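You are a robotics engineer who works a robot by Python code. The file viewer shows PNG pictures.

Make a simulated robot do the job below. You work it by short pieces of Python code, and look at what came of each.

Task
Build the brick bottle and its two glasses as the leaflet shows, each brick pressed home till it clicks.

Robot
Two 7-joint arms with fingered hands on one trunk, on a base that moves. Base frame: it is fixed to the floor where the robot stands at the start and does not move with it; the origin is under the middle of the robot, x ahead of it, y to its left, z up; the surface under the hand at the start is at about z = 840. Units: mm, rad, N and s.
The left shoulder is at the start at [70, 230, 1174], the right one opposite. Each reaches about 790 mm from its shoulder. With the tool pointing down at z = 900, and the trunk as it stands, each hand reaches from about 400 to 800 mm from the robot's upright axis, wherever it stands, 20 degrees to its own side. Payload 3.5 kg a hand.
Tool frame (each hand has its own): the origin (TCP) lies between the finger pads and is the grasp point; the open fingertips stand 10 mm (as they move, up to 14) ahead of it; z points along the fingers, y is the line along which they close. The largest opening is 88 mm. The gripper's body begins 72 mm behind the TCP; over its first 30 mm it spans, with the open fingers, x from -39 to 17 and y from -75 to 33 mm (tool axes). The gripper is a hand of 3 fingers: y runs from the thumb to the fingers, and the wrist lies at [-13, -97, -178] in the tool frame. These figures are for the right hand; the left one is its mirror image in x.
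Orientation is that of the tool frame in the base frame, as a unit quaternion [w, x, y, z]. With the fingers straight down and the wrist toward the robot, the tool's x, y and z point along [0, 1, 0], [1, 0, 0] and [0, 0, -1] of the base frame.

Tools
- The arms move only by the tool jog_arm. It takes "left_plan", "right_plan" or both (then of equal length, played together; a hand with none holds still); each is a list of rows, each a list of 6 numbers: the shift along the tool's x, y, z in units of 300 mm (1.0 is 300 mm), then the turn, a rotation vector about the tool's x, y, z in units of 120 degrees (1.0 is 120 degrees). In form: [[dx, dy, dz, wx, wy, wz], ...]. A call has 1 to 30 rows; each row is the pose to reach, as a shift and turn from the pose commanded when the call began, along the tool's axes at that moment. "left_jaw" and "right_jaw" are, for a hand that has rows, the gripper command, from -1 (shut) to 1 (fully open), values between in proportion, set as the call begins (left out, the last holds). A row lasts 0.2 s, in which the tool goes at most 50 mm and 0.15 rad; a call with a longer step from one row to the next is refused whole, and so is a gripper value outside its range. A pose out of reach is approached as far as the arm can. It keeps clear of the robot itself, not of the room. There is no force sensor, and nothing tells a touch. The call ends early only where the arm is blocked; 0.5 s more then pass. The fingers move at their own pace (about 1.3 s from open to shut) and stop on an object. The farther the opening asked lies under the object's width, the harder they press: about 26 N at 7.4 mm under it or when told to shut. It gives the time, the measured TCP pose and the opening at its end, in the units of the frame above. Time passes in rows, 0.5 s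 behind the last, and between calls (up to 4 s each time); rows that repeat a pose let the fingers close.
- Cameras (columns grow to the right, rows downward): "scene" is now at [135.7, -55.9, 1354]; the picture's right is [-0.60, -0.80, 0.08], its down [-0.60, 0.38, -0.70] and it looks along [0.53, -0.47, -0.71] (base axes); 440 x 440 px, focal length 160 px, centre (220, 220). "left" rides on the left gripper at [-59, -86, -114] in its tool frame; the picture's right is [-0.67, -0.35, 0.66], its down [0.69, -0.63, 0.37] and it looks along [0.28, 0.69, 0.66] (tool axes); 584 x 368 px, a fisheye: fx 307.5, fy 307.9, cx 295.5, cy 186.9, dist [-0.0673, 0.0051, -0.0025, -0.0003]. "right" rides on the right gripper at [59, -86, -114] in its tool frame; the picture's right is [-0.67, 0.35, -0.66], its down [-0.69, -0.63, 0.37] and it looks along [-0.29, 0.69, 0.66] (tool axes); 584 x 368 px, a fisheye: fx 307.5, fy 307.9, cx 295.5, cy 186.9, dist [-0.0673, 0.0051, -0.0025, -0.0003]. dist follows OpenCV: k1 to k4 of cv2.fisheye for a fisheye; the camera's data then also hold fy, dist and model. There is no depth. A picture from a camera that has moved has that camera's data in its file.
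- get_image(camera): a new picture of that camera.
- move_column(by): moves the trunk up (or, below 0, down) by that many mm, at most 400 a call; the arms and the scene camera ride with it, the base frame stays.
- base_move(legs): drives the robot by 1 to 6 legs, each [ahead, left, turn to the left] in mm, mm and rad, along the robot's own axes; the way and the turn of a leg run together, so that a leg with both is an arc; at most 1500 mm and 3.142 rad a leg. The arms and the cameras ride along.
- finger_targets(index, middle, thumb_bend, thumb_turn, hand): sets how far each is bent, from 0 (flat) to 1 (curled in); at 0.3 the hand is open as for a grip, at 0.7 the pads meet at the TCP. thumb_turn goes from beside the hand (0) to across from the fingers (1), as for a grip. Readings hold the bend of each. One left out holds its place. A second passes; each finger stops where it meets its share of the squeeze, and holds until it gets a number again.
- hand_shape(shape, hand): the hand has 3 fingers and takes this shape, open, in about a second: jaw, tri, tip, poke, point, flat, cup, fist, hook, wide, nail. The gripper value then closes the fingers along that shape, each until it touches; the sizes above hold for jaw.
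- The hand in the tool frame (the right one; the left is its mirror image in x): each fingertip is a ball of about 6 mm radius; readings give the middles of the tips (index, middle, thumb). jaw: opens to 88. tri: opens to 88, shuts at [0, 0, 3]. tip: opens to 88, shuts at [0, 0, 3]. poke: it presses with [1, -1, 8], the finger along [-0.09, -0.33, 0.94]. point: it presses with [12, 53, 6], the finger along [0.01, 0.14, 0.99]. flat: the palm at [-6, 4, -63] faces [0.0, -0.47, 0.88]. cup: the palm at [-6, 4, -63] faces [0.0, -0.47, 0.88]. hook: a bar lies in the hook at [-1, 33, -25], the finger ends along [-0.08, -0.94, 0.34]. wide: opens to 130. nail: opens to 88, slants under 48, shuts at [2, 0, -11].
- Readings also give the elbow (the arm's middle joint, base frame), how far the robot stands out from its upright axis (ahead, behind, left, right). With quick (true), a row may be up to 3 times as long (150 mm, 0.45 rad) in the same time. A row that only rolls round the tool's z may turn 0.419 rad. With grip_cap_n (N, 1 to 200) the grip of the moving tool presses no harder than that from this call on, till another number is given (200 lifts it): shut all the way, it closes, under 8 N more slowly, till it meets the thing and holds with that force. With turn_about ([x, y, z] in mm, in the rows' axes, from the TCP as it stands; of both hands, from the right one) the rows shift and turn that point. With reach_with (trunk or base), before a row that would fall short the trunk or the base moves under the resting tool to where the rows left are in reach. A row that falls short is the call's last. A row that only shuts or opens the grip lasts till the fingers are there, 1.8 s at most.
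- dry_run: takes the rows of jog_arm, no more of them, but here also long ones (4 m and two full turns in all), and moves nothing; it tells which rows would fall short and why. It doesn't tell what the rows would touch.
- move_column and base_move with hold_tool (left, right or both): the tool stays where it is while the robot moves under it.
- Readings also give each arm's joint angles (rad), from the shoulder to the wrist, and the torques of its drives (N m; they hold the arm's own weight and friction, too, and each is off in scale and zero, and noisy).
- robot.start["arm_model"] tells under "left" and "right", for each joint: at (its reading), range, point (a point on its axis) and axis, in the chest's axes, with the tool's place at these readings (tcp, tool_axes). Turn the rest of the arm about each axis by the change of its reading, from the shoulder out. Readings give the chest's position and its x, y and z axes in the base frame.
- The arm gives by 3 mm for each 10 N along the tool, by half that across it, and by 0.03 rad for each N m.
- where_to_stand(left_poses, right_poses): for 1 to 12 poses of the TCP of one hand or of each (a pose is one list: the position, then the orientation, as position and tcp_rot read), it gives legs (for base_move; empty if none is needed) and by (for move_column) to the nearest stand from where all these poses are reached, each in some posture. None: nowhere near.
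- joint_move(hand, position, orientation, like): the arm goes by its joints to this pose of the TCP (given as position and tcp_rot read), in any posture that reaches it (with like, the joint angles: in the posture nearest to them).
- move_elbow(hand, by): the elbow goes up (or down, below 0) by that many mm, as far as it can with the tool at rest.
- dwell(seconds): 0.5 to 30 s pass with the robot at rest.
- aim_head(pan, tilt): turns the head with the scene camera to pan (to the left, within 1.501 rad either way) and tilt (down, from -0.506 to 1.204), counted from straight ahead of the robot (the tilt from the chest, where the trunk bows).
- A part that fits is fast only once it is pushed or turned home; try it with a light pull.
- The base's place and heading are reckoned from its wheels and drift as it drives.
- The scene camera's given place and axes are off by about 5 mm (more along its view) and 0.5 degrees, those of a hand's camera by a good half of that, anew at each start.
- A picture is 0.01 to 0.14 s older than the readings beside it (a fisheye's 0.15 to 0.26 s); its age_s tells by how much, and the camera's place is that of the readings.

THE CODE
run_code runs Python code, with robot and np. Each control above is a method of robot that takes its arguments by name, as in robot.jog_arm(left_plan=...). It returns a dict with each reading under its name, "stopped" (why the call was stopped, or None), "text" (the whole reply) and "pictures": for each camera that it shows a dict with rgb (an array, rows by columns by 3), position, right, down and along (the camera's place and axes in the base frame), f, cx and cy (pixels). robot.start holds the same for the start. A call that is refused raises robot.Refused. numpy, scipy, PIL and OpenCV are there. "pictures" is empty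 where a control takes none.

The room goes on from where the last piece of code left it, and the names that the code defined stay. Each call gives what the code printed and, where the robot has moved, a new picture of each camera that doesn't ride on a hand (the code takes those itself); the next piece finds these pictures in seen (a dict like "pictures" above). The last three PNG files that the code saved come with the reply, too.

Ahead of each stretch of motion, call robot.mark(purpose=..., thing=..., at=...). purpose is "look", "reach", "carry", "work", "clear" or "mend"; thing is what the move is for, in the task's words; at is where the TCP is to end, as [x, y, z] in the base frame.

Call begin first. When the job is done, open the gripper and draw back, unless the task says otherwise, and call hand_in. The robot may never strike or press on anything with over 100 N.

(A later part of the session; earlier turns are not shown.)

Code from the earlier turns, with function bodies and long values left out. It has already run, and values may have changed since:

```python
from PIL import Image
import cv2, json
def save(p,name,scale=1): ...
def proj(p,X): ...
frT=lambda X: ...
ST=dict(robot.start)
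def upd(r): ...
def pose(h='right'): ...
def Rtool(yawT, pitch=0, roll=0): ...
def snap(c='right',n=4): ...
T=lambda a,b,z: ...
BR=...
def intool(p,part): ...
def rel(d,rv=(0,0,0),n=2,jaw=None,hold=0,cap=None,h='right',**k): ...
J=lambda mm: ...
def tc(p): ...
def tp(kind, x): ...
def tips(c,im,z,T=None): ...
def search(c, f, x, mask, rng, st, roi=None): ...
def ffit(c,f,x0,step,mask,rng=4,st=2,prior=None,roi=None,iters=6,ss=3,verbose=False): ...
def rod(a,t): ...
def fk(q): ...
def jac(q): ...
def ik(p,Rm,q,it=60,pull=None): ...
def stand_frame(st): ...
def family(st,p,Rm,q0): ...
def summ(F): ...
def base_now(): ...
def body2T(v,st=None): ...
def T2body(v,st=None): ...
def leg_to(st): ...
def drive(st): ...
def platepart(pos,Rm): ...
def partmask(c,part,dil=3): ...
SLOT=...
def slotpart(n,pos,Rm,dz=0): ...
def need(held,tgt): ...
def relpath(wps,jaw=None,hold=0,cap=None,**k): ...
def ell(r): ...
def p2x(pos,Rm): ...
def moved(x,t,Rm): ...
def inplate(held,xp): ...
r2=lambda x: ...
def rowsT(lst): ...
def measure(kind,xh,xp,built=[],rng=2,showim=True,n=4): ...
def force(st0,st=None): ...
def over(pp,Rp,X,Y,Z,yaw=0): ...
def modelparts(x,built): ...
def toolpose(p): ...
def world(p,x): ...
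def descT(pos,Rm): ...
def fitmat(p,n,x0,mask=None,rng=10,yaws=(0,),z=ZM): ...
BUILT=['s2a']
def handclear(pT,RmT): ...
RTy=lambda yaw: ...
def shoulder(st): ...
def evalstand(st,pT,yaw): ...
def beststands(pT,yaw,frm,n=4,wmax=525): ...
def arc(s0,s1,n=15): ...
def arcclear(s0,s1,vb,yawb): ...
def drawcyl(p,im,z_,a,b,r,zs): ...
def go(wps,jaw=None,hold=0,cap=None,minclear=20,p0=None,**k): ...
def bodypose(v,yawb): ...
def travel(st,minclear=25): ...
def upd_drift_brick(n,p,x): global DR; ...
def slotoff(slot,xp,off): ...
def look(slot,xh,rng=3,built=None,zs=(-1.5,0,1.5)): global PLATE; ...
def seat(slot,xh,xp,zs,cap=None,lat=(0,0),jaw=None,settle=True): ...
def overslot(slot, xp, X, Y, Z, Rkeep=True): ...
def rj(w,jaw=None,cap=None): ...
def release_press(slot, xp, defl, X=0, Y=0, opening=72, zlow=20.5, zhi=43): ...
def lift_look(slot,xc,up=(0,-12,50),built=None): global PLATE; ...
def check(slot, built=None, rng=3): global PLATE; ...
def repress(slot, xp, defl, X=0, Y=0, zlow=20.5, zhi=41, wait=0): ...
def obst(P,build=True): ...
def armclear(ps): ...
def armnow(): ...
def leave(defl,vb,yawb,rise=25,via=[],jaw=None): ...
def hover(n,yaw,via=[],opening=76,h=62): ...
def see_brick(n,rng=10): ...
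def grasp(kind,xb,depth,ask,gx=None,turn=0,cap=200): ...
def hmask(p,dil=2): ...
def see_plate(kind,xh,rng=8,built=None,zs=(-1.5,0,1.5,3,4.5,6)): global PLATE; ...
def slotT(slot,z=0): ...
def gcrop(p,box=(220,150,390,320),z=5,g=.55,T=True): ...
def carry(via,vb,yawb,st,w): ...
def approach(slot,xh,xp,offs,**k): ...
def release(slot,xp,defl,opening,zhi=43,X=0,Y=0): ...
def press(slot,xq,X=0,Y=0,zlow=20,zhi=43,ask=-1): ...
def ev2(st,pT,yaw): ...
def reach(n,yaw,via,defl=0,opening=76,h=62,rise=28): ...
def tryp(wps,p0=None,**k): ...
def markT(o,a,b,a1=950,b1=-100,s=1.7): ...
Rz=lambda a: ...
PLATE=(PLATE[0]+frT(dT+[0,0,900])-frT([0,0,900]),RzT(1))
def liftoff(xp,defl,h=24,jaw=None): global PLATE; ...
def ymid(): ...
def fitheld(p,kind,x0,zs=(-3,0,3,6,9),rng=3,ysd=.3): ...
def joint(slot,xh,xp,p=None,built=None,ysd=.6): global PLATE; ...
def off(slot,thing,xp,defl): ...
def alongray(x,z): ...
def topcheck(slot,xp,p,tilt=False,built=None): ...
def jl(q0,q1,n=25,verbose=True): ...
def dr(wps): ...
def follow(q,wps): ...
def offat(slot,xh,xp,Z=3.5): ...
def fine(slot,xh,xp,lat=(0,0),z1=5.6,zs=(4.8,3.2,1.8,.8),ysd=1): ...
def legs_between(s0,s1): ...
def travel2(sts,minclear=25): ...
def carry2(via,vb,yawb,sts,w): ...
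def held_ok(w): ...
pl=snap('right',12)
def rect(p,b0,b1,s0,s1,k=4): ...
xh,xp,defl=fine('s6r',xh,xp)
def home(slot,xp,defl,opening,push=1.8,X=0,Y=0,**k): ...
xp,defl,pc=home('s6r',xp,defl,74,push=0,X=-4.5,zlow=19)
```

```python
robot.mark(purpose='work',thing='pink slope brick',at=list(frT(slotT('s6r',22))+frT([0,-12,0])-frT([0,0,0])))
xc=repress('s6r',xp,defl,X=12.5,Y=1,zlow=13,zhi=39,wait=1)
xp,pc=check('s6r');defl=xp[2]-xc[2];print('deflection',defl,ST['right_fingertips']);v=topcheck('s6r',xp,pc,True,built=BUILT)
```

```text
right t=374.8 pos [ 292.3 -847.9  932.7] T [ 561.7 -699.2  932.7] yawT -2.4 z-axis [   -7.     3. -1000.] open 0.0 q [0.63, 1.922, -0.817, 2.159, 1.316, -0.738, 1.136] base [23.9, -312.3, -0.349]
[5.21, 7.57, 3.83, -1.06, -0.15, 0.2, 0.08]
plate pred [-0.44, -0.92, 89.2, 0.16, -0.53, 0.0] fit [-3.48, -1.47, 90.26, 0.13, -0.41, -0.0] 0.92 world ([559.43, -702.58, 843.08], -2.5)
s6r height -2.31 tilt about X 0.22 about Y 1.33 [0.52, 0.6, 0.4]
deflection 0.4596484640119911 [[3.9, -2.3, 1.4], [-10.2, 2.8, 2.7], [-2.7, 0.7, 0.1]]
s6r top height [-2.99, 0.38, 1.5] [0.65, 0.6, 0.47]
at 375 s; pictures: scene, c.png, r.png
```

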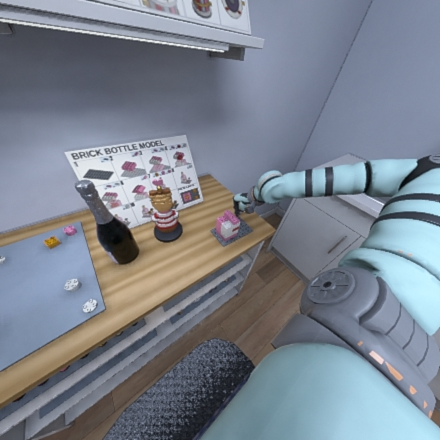

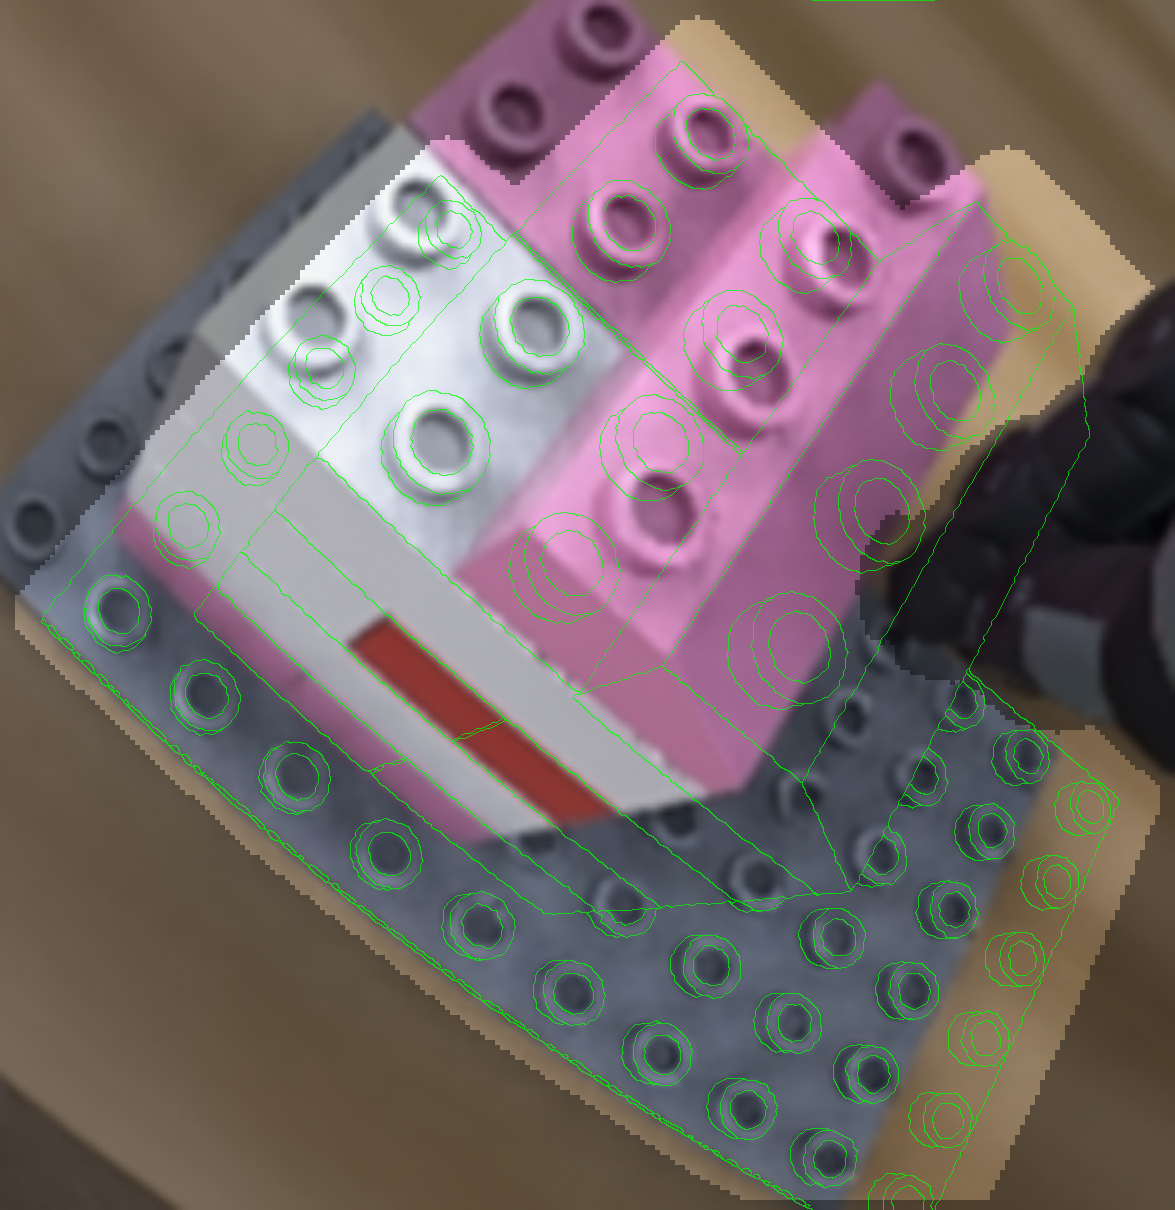

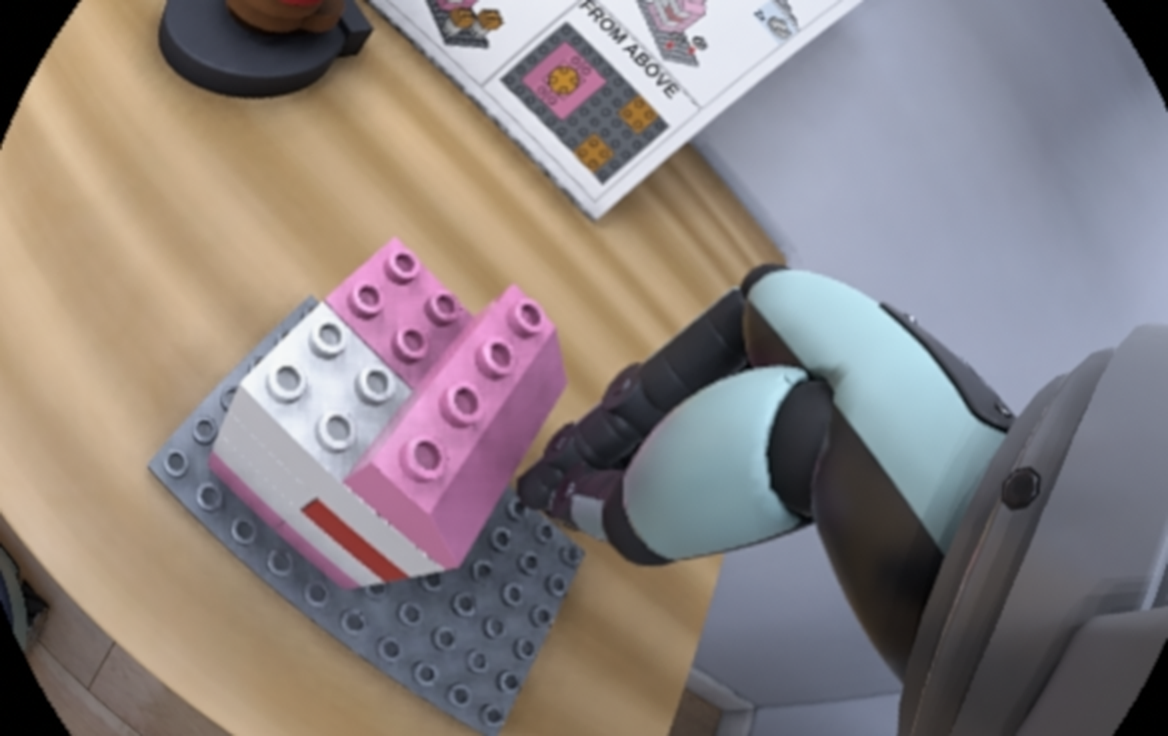

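```python
PLATE=(PLATE[0]+PLATE[1]@np.array([-16,0,0.]),PLATE[1])
xp,pc=check('s6r');v=topcheck('s6r',xp,pc,True,built=BUILT);print(ST['right_bend'])
```

```text
plate pred [12.52, -1.43, 90.26, 0.13, -0.41, -0.0] fit [12.54, -1.61, 89.98, 0.13, -0.36, 0.04] 0.51 world ([559.96, -686.57, 843.35], -2.5)
s6r height 0.62 tilt about X 0.72 about Y -0.20 [0.03, 0.05, 0.05]
s6r top height [0.59, 0.67, -0.23] [0.03, 0.05, 0.05]
[0.72, 0.71, 0.72, 1.0]
at 375 s; pictures: c.png, r.png
```

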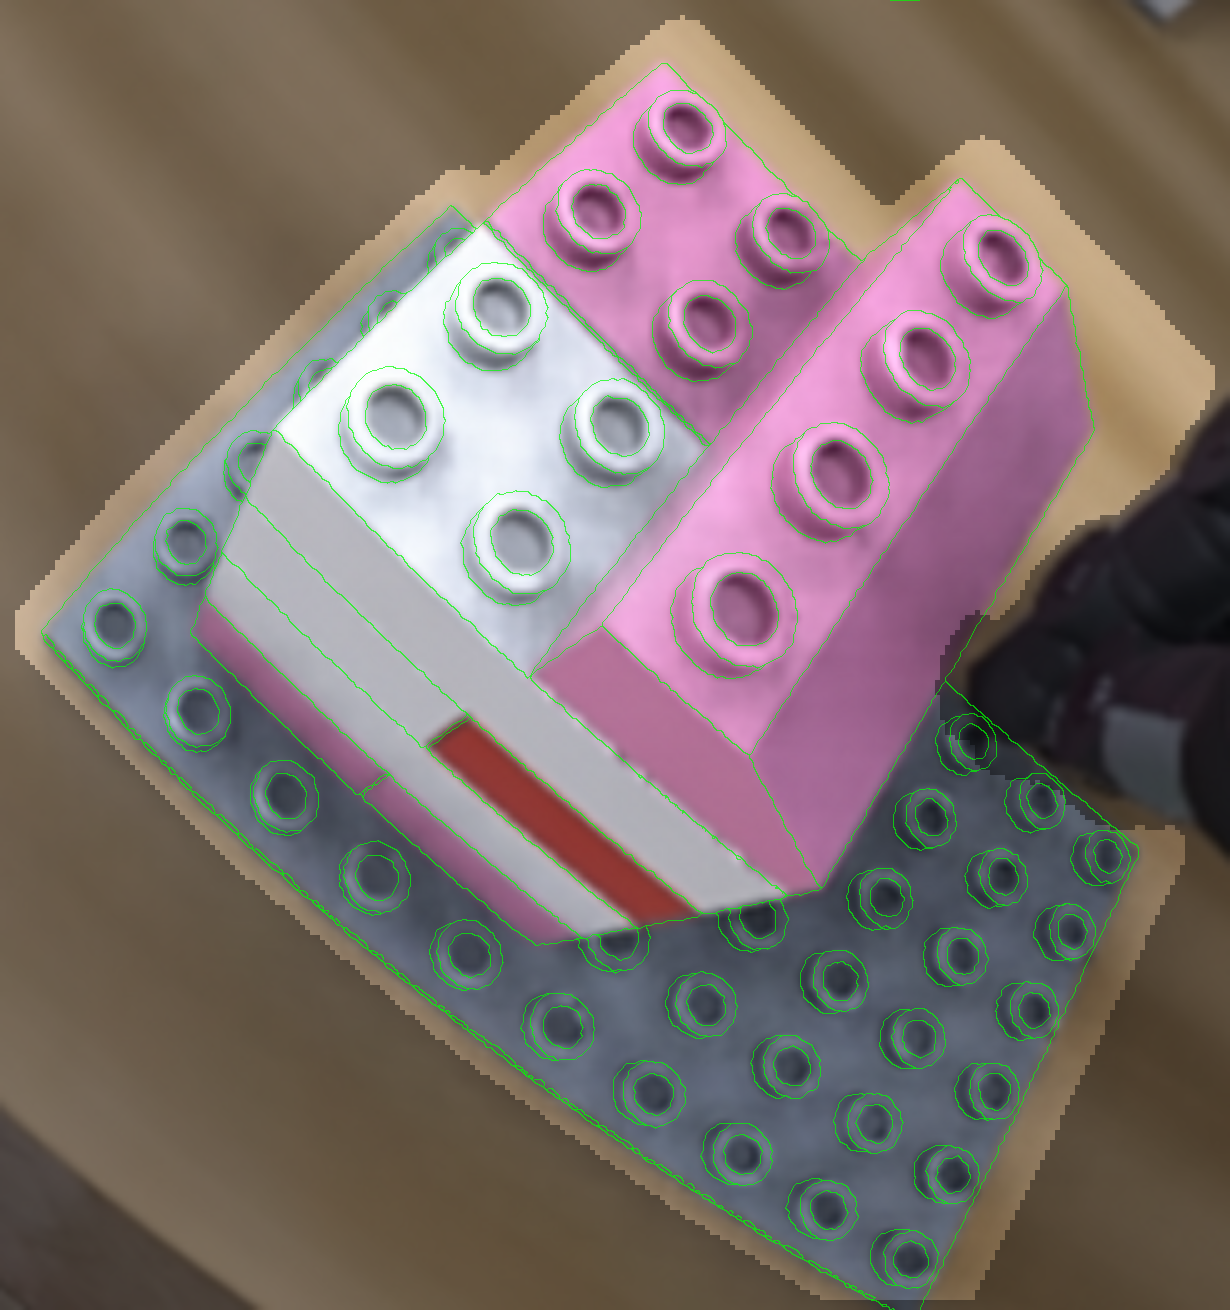

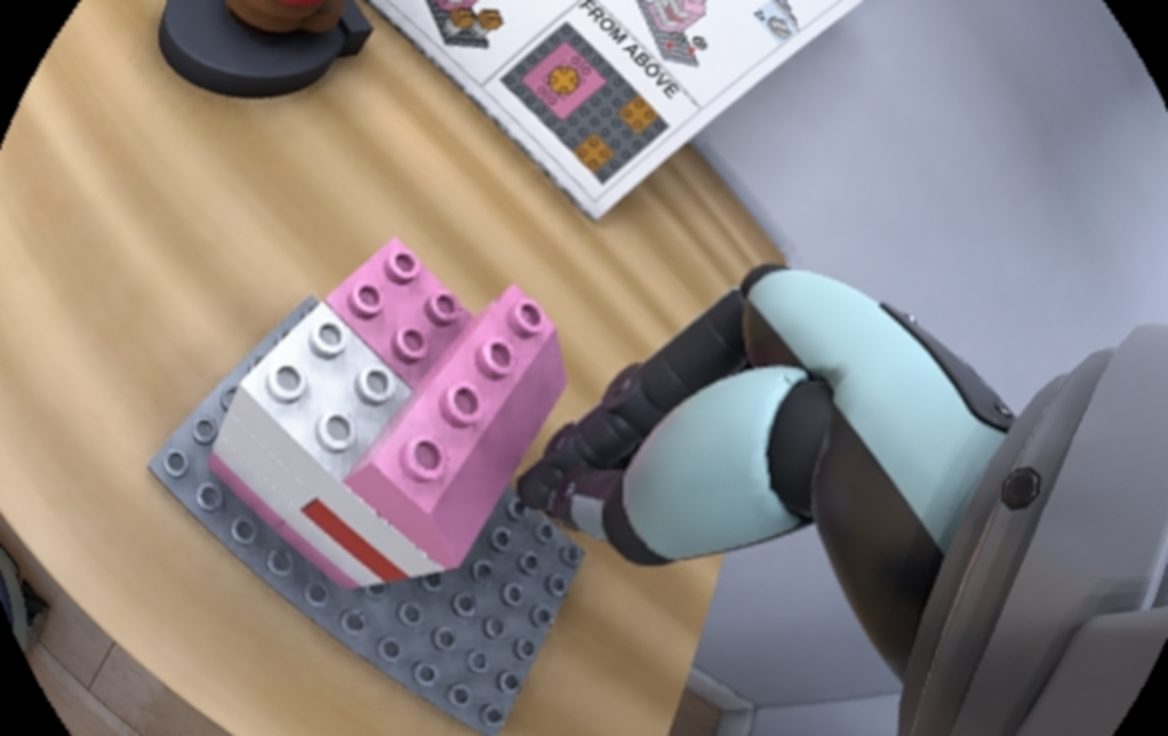

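```python
c=tc(pc);im=cv2.resize(pc['rgb'][200:290,240:340],None,fx=10,fy=10,interpolation=cv2.INTER_CUBIC);im=(255*(im/255.)**.55).astype(np.uint8)
cam=np.array(c['position'])
def ball(im,P,col,r=6,o=(240,200),k=10):
    P=np.array(P,float);d=(P-cam)/np.linalg.norm(P-cam);u=np.cross(d,[0,0,1]);u/=np.linalg.norm(u);w=np.cross(d,u)
    uv=proj(c,np.array([P+r*(u*np.cos(t)+w*np.sin(t)) for t in np.linspace(0,6.283,40)]));cv2.polylines(im,[np.round((uv-o+.5)*k).astype(np.int32)],True,col,1)
F=np.array(ST['right_fingertips']);print(F,cam)
for f,col in zip(F,[(0,255,0),(255,255,0),(255,0,0)]): ball(im,f,col)
Image.fromarray(im).save('z.png')
```

```text
[[  3.9  -2.3   1.4]
 [-10.2   2.8   2.7]
 [ -2.7   0.7   0.1]] [  59.  -86. -114.]
at 375 s; pictures: z.png
```

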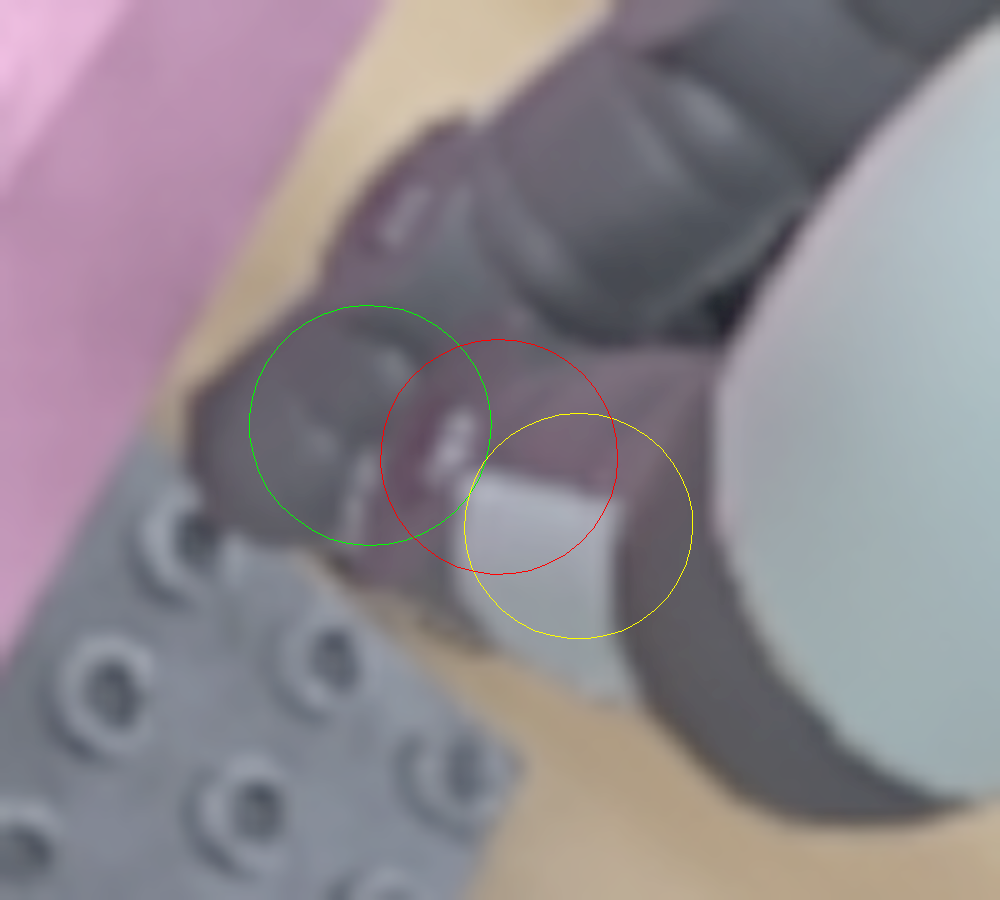

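```python
IDX=np.array([6.3,-4.5,2.2])
def tipin(slot,xp,tip=None):
    _,pp,Rp=tp('base',xp);return Rp.T@((IDX if tip is None else tip)-pp)-SLOT[slot][1:4]
def tipto(slot,xp,X,Y,Z,tip=None):
    t,Rm=overslot(slot,xp,0,0,0);_,pp,Rp=tp('base',xp)
    return pp+Rp@(np.array(SLOT[slot][1:4],float)+[X,Y,Z])-Rm@(IDX if tip is None else tip),Rm
cur=tipin('s6r',xp);print(cur)
robot.mark(purpose='work',thing='pink slope brick',at=list(frT(slotT('s6r',27))))
L=[(cur[0]+1,cur[1],cur[2]+8),(cur[0]-2,0,30),(10,0,35),(2,0,33),(.6,0,30),(.6,0,27.5),(.6,0,25)]
w=[tipto('s6r',xp,*l) for l in L];rj(w);upd(robot.dwell(seconds=.5));xc=moved(xp,*w[-1])
xp,pc=check('s6r');print(tipin('s6r',xp),ST['right_fingertips'],xp[2]-xc[2])
```

```text
[22.2 -2.4 11.2]
plate pred [-9.71, -3.85, 106.2, -0.39, 0.08, -0.27] fit [-9.66, -4.8, 105.84, -0.3, -0.17, -0.31] 0.51 world ([559.02, -686.47, 843.71], -2.6)
s6r height 0.68 tilt about X 0.65 about Y -0.44 [0.05, 0.06, 0.07]
[ 0.6  0.6 27.1] [[4.0, -5.2, -1.0], [-9.0, 0.8, 2.8], [-0.7, 6.2, -1.9]] 2.0310244349193027
at 377 s; pictures: scene, c.png, r.png
```

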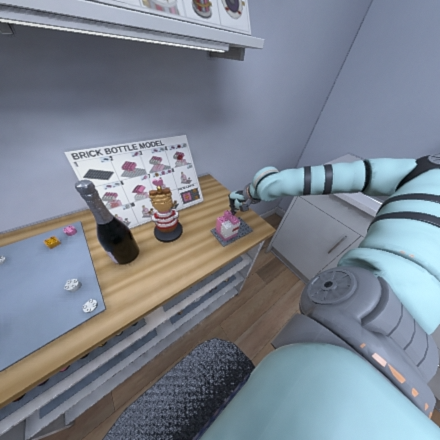

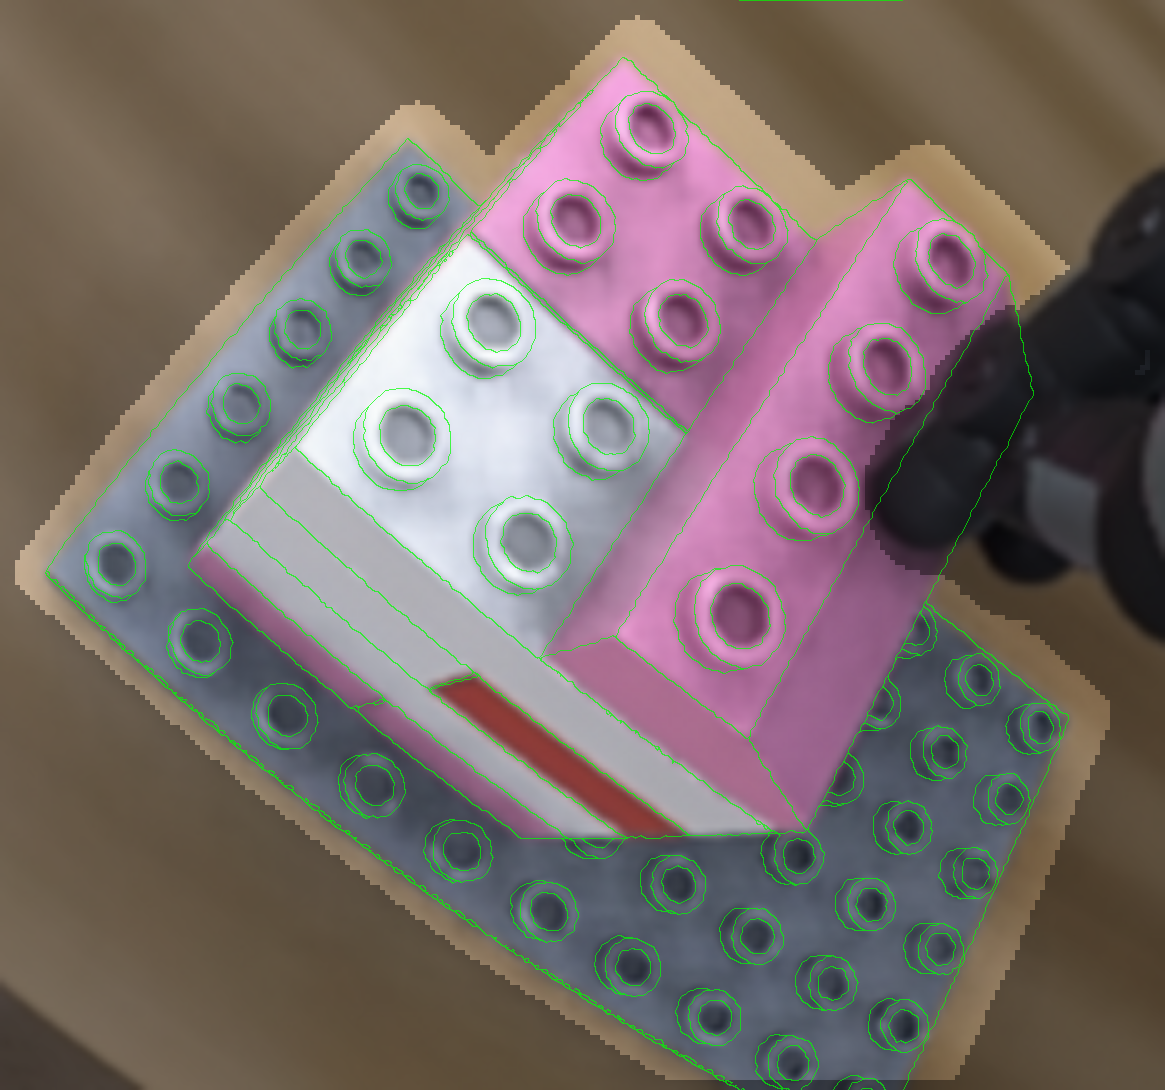

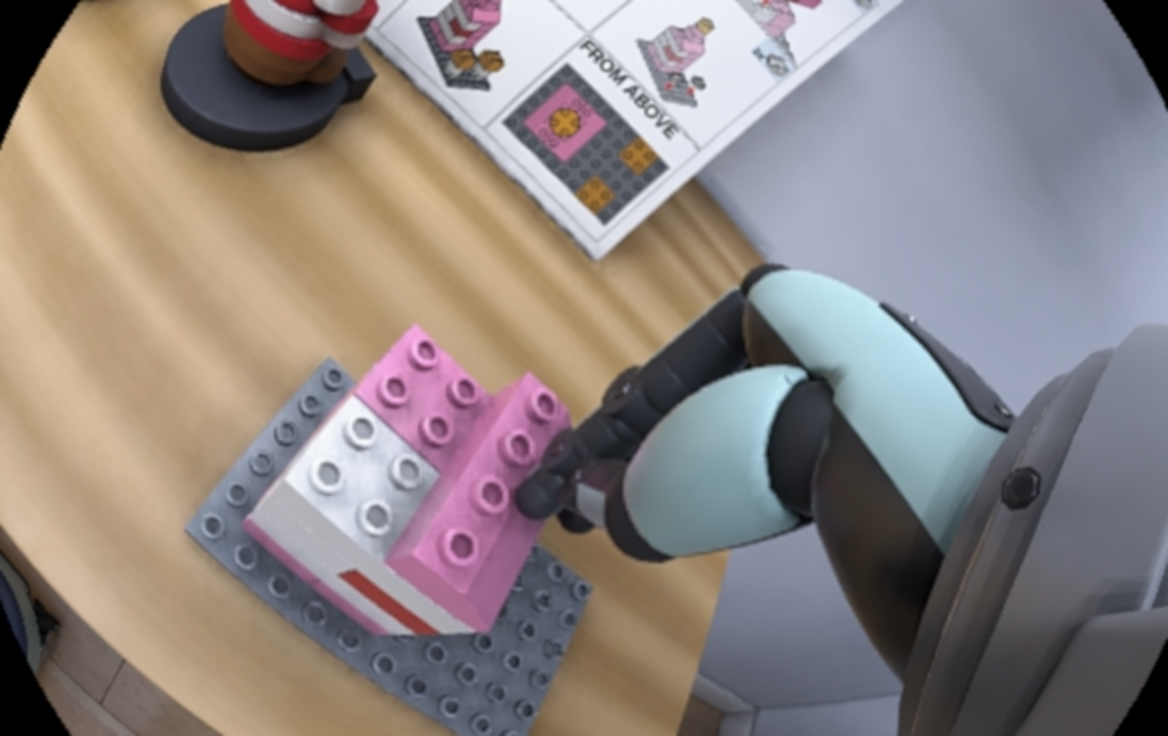

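```python
def tipview(pc,xp,slot,zs=()):
    global c
    c=tc(pc);im=cv2.resize(pc['rgb'][200:290,230:330],None,fx=10,fy=10,interpolation=cv2.INTER_CUBIC);im=(255*(im/255.)**.55).astype(np.uint8)
    F=np.array(ST['right_fingertips'])+[2.4,-2.2,.8]
    for f,col in zip(F,[(0,255,0),(255,255,0),(255,0,0)]): ball(im,f,col,o=(230,200));print(tipin(slot,xp,f))
    Image.fromarray(im).save('z.png')
tipview(pc,xp,'s6r');print(ST['right_joint torques'])
```

```text
[ 0.5 -2.3 29.5]
[13.5  3.6 25.6]
[ 5.3  9.1 30.4]
[4.2, 6.48, 3.04, -0.87, 0.03, 0.03, 0.04]
at 377 s; pictures: z.png
```

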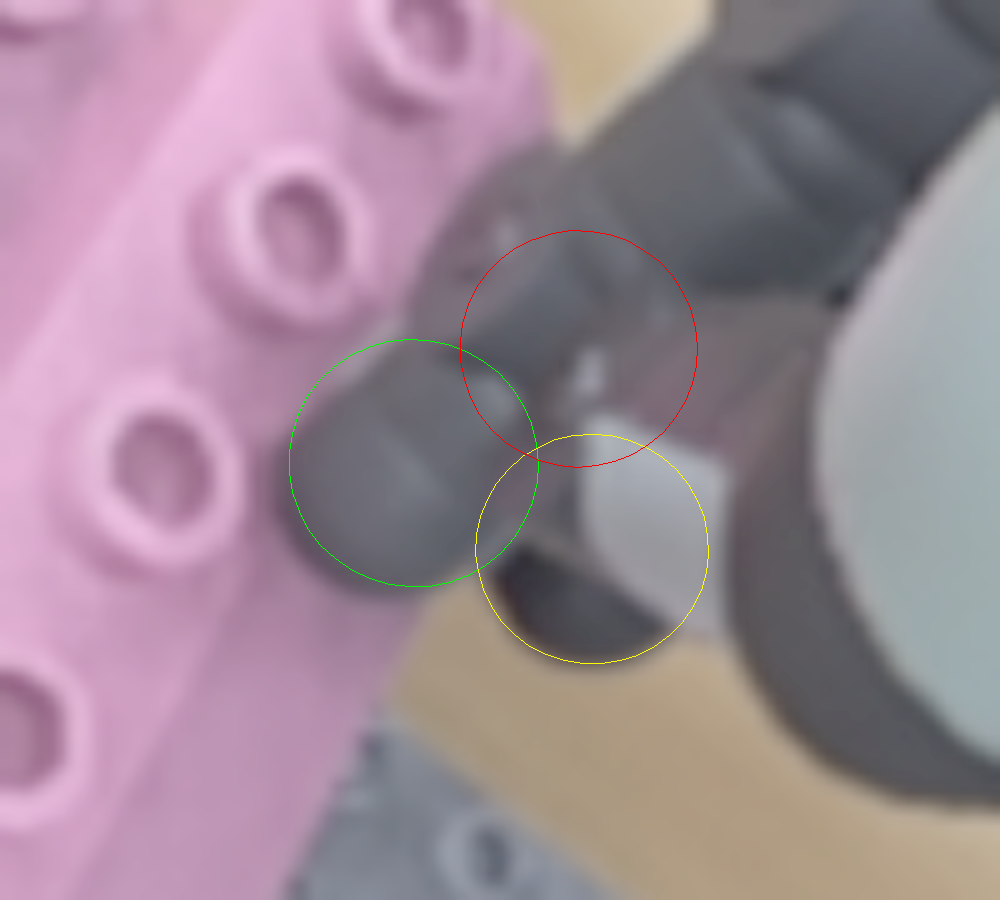

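```python
xq=np.array(xp);xq[2]-=1.5
w=[tipto('s6r',xq,x_,.6,z_) for x_,z_ in[(0,22),(-.5,17.5),(-.5,14.5)]];st0=dict(ST);rj(w);upd(robot.dwell(seconds=.5));xc=moved(xq,*w[-1]);print(force(st0))
xp,pc=check('s6r',rng=6);defl=xp[2]-xc[2];print(tipin('s6r',xp),ST['right_fingertips'],defl);v=topcheck('s6r',xp,pc,True,built=BUILT)
```

```text
[-13.3   5.9 -12.5]
plate pred [-11.06, -8.28, 105.04, 0.2, 0.32, 0.19] fit [-9.92, -7.72, 104.45, 0.08, 0.25, 0.17] 0.51 world ([559.63, -685.36, 844.3], -2.5)
s6r height 0.12 tilt about X 0.18 about Y -0.37 [0.05, 0.06, 0.08]
[-0.6  2.7 25.4] [[4.7, -7.8, -0.8], [-9.9, 1.0, 3.4], [-0.7, 6.2, -1.9]] 10.934367724908682
s6r top height [0.11, 0.15, -0.38] [0.05, 0.07, 0.08]
at 378 s; pictures: scene, c.png, r.png
```

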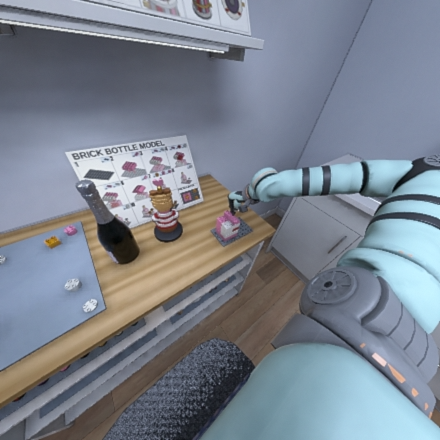

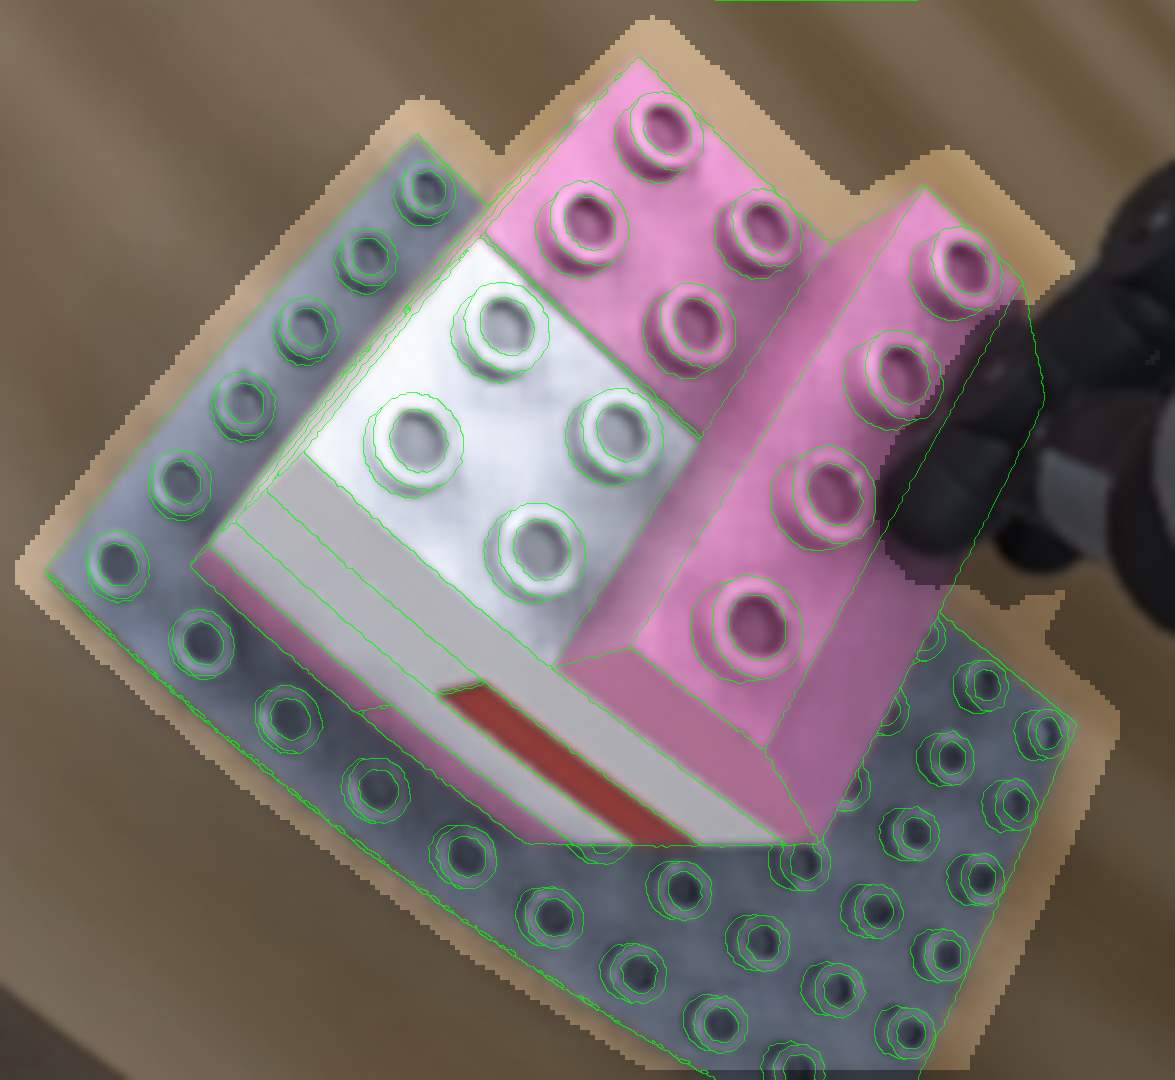

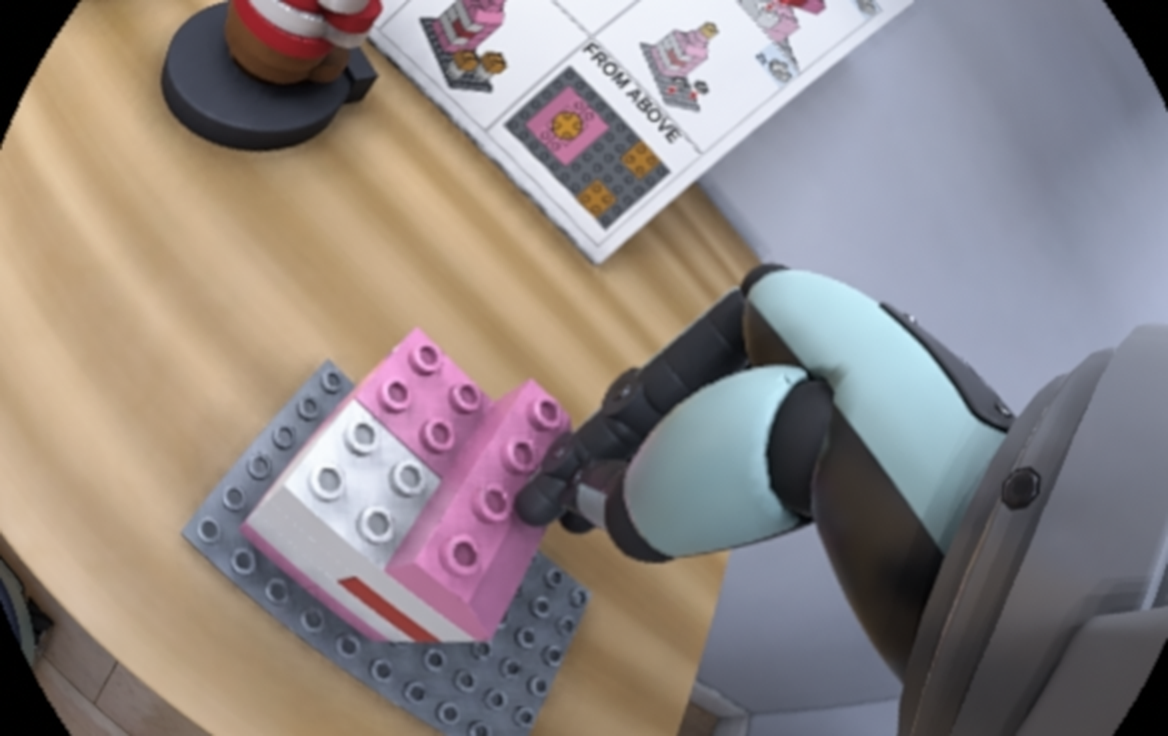

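```python
BUILT.append('s6r')
xp,pc=off('s6r','pink slope brick',xp,defl)
robot.mark(purpose='reach',thing='pink slope brick',at=list(T(623,26,859)))
go([(T(556,-610,990),Rtool(-3)),bodypose([430,-230,985],-6),bodypose([418,-30,965],-10),bodypose([450,70,948],-13)],jaw=J(76))
travel((135,-20,0))
hover('S1',-13.6,opening=76)
xb,pb=see_brick('S1')
```

```text
plate pred [-8.47, -4.59, 127.64, -0.0, -0.14, 0.24] fit [-9.17, -5.17, 126.03, 0.1, -0.03, 0.21] [0.03, 0.03, 0.05, 0.02, 0.02, 0.02] 0.53
world ([559.02, -686.02, 845.92], -2.6)
plate moved [-0.8, -0.42, 1.61] [[3.6, -5.7, 0.5], [-9.9, 1.0, 3.4], [-0.7, 6.2, -1.9]]
rows 13 clear 22 elbow [ 504.3 -497.2 1133.7]
right t=383.1 pos [ 471.4 -399.6  947.1] T [ 578.7 -216.7  947.1] yawT -13.2 z-axis [    5.     3. -1000.] open 75.7 q [1.618, 0.328, -1.293, 1.772, 1.7, -2.281, 2.747] base [23.9, -312.3, -0.349]
leg [6.389, 265.855, 0.004] now [130.7 -26.5   0.4]
arc clear 33
rows 4 clear 245 elbow [ 504.3 -254.  1093.9]
right t=386.7 pos [ 594.5 -187.4  906.9] T [622.9  24.6 906.9] yawT -13.5 z-axis [    1.    -2. -1000.] open 75.7 q [1.487, 0.354, -1.285, 1.677, 1.473, -2.142, 2.536] base [114.0, -69.3, -0.338]
arm clear 116
S1 pred [1.1, -0.06, 61.56, -179.97, 0.19, 0.03] fit [3.24, 0.08, 62.04, -179.48, 0.19, 0.03] [0.06, 0.07, 0.14, 0.05] 0.36
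drift [ 4.8 -4.9]
at 387 s; pictures: scene, r.png, c.png
```

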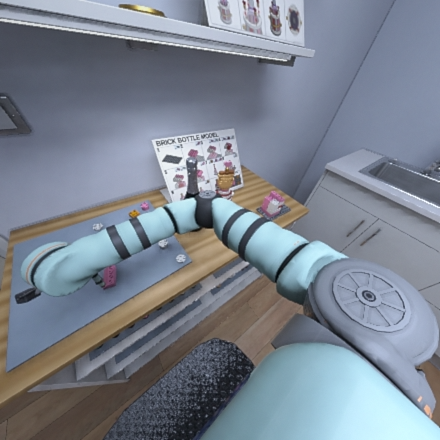

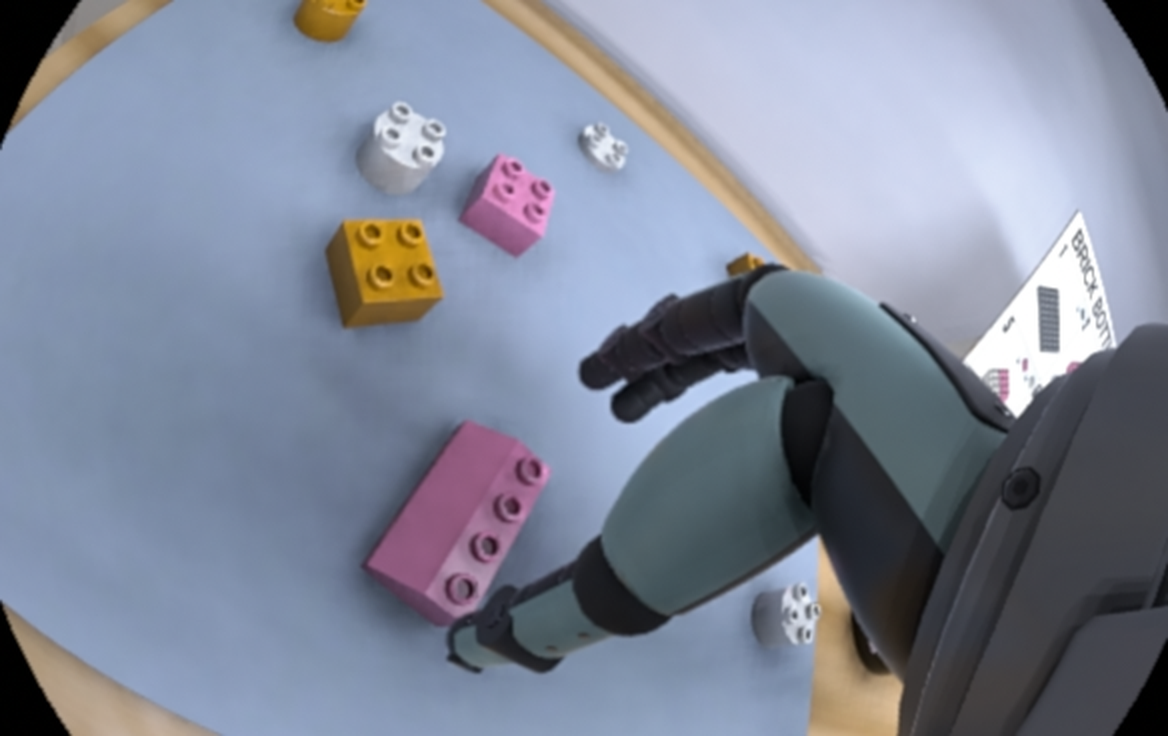

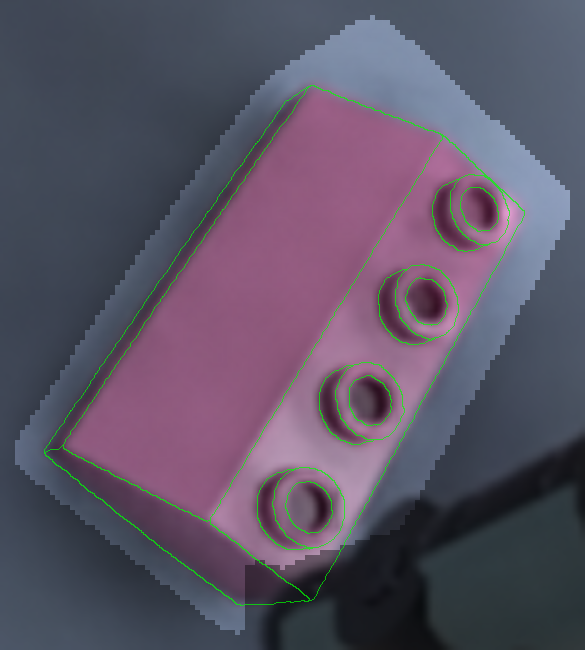

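```python
xh=grasp('slope',xb,13.6,0,gx=2.0,turn=180,cap=8);held_ok(63.6)
robot.mark(purpose='carry',thing='pink slope brick',at=list(frT(slotT('s6l',17))))
p,Rm=pose()
via=[(p+[0,0,45],Rm),(T(595,-60,950),Rtool(-9)),bodypose([436,-215,990],-3)]
carry2(via,[412,-395,1005],-2.5,[(122,-255,0)],63.6)
del BR['S1']
xh,xp,pc=see_plate('slope',xh,rng=12,zs=(-2,4));save(pc,'r.png',2)
```

```text
right t=389.8 pos [ 595.9 -187.4  858.3] T [624.2  25.  858.3] yawT -14.0 z-axis [    3.    -1. -1000.] open 60.6 q [1.407, 0.314, -1.335, 1.609, 1.33, -2.046, 2.492] base [114.0, -69.3, -0.338]
z before 859.0 [[4.8, 36.5, 3.6], [-8.7, 35.2, 3.9], [-0.3, -35.8, 2.9]] [0.43, 0.42, 0.43, 0.99]
rows 14 clear 23 elbow [ 200.  -529.3 1285.6]
right t=393.1 pos [ 371.9 -580.5 1005.9] T [ 546.2 -420.6 1005.9] yawT -2.4 z-axis [   -8.     4. -1000.] open 60.2 q [0.726, 2.122, -0.752, 2.265, 1.607, -0.777, 1.052] base [114.1, -69.3, -0.338]
legs [[-9.58, -228.31, -0.01]] now [ 120.7 -248.7   -0.2] clear 36
right t=395.8 pos [ 282.9 -791.1 1004.4] T [ 533.6 -648.9 1004.4] yawT -2.9 z-axis [   -8.     4. -1000.] open 60.2 q [0.726, 2.122, -0.752, 2.265, 1.606, -0.778, 1.056] base [29.6, -274.7, -0.348]
held [2.06, -1.59, 13.84, 180.21, -0.04, 2.29] [0.06, 0.11, 0.12, 0.07, 0.12, 0.15] 0.32 ymid -2.4
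plate pred [-36.85, 28.83, 158.96, -0.28, -0.61, -0.21] fit [-37.93, 27.34, 160.7, -0.19, -0.57, -0.07] [0.05, 0.05, 0.11, 0.03, 0.03, 0.03] 0.56
world ([557.45, -687.02, 844.19], -2.7)
at 396 s; pictures: scene, c.png, r.png
```

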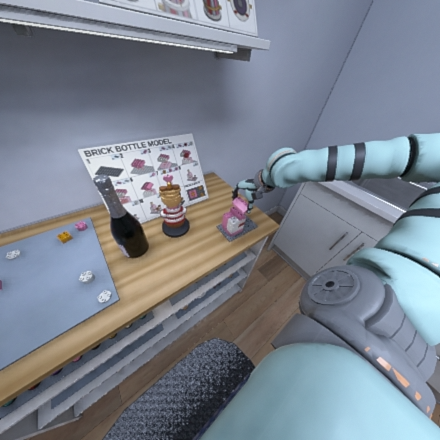

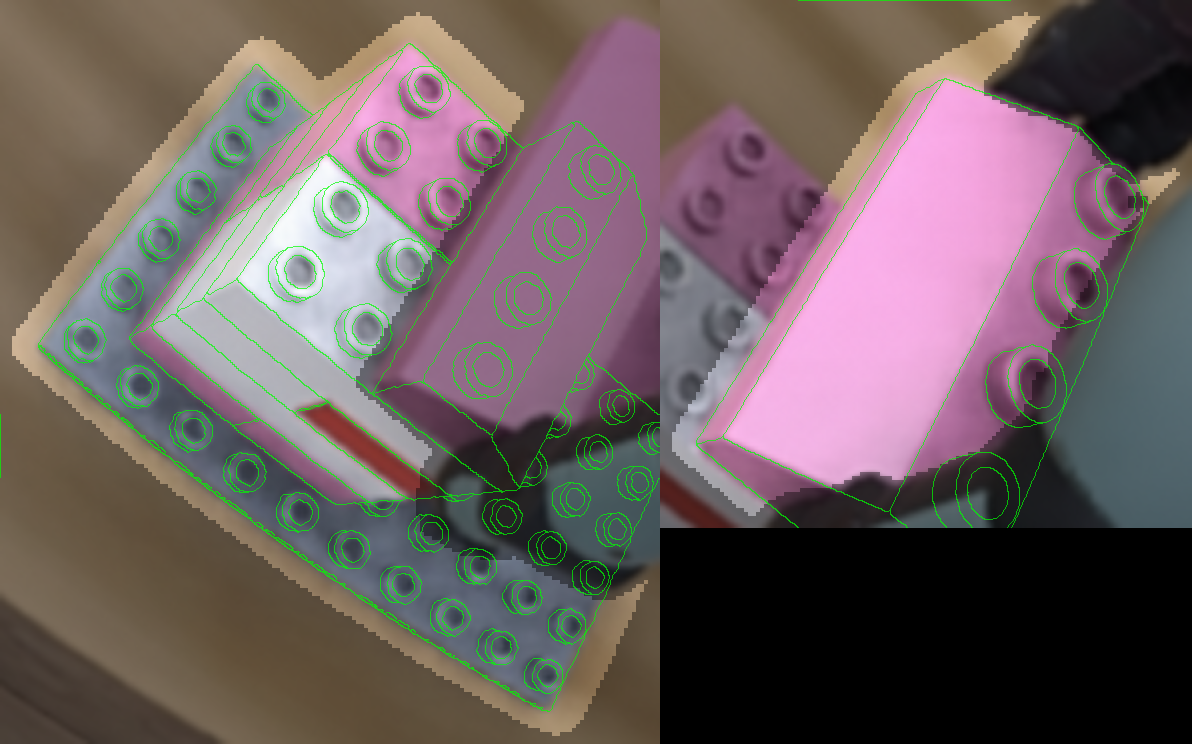

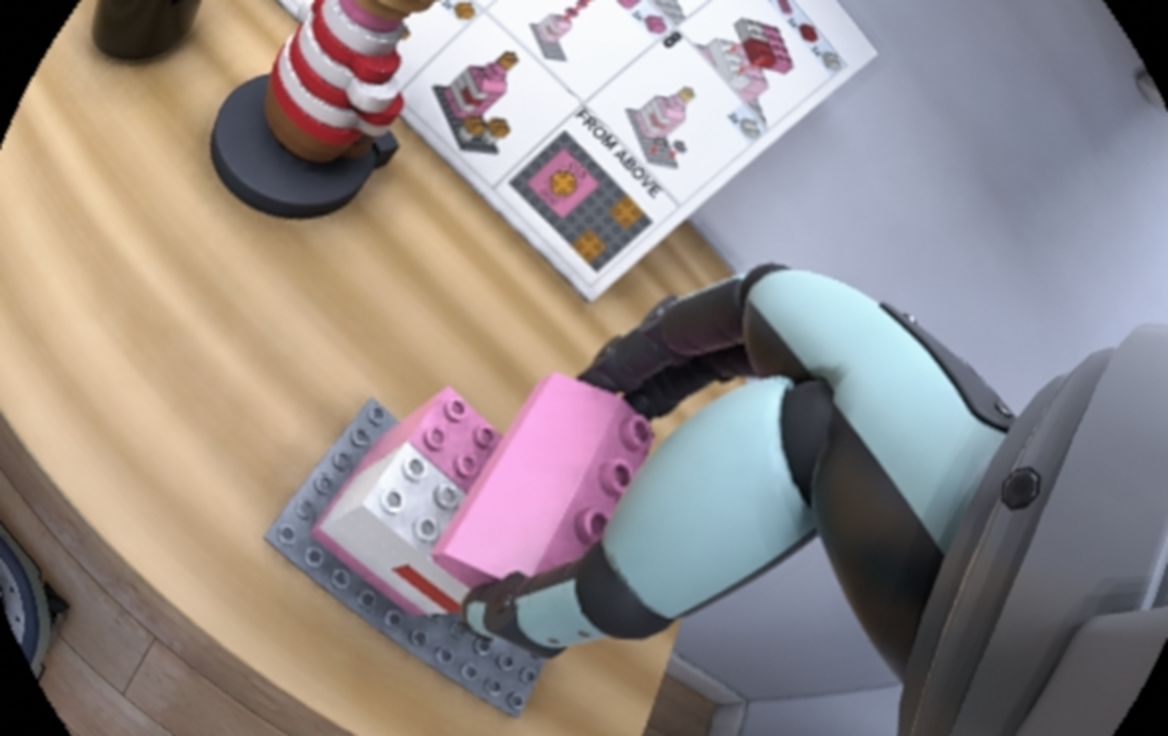

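```python
xp=approach('s6l',xh,xp,[(-5,-6,42),(-3.6,0,22),(-3.2,0,9)],vmax=28)
xh,xp,pc=joint('s6l',xh,xp,ysd=1)
robot.mark(purpose='work',thing='pink slope brick',at=list(pose()[0]-[0,0,9]))
xh,xp,defl=fine('s6l',xh,xp,lat=(-.7,0))
```

```text
right t=398.3 pos [ 311.4 -788.1  944. ] T [ 559.5 -636.5  944. ] yawT -2.4 z-axis [ -14.  -36. -999.] open 61.5 q [0.656, 1.847, -0.735, 2.218, 1.311, -0.948, 1.264] base [29.6, -274.7, -0.348]
joint held [1.73, -1.21, 14.57, 179.65, 0.05, 0.5] [0.08, 0.14, 0.14, 0.08, 0.14, 0.16] plate [-45.85, -1.41, 102.66, 0.01, 0.15, 2.46] 0.35 | off slot [-3.32, -0.03, 9.17] [0.36, 0.1, -1.97]
right t=399.5 pos [ 310.3 -791.6  940.7] T [ 559.6 -640.1  940.7] yawT -3.1 z-axis [   -1.    -6. -1000.] open 61.1 q [0.637, 1.861, -0.742, 2.203, 1.309, -0.887, 1.248] base [29.6, -274.7, -0.348]
F [ 0.7  0.2 -0.5] [[4.9, 34.8, 4.0], [-9.1, 35.5, 4.3], [-0.3, -35.8, 2.9]]
joint held [1.9, -1.32, 14.38, 179.64, -0.02, 0.81] [0.08, 0.13, 0.14, 0.08, 0.13, 0.15] plate [-46.01, -0.76, 97.18, -0.41, 0.1, 0.61] 0.37 | off slot [-0.79, -0.36, 5.48] [-0.05, 0.13, 0.19]
right t=401.1 pos [ 310.7 -792.9  937.2] T [ 560.4 -641.2  937.2] yawT -2.9 z-axis [   -2.    -8. -1000.] open 60.7 q [0.632, 1.848, -0.745, 2.197, 1.293, -0.887, 1.251] base [29.6, -274.7, -0.348]
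F [-0.2  0.9 -2.3] [[4.9, 34.8, 4.0], [-8.5, 36.3, 3.3], [-0.3, -35.8, 2.9]]
joint held [1.47, -1.63, 13.62, 179.28, -0.01, 0.36] [0.09, 0.15, 0.15, 0.08, 0.14, 0.17] plate [-45.55, -1.96, 93.52, -0.46, 0.08, 0.59] 0.35 | off slot [0.16, 0.61, 2.61] [0.26, 0.08, -0.24]
deflection 0.8740074045833097
at Z=3.5 [-0.31, -0.06, 3.5]
at 401 s; pictures: scene, c.png
```

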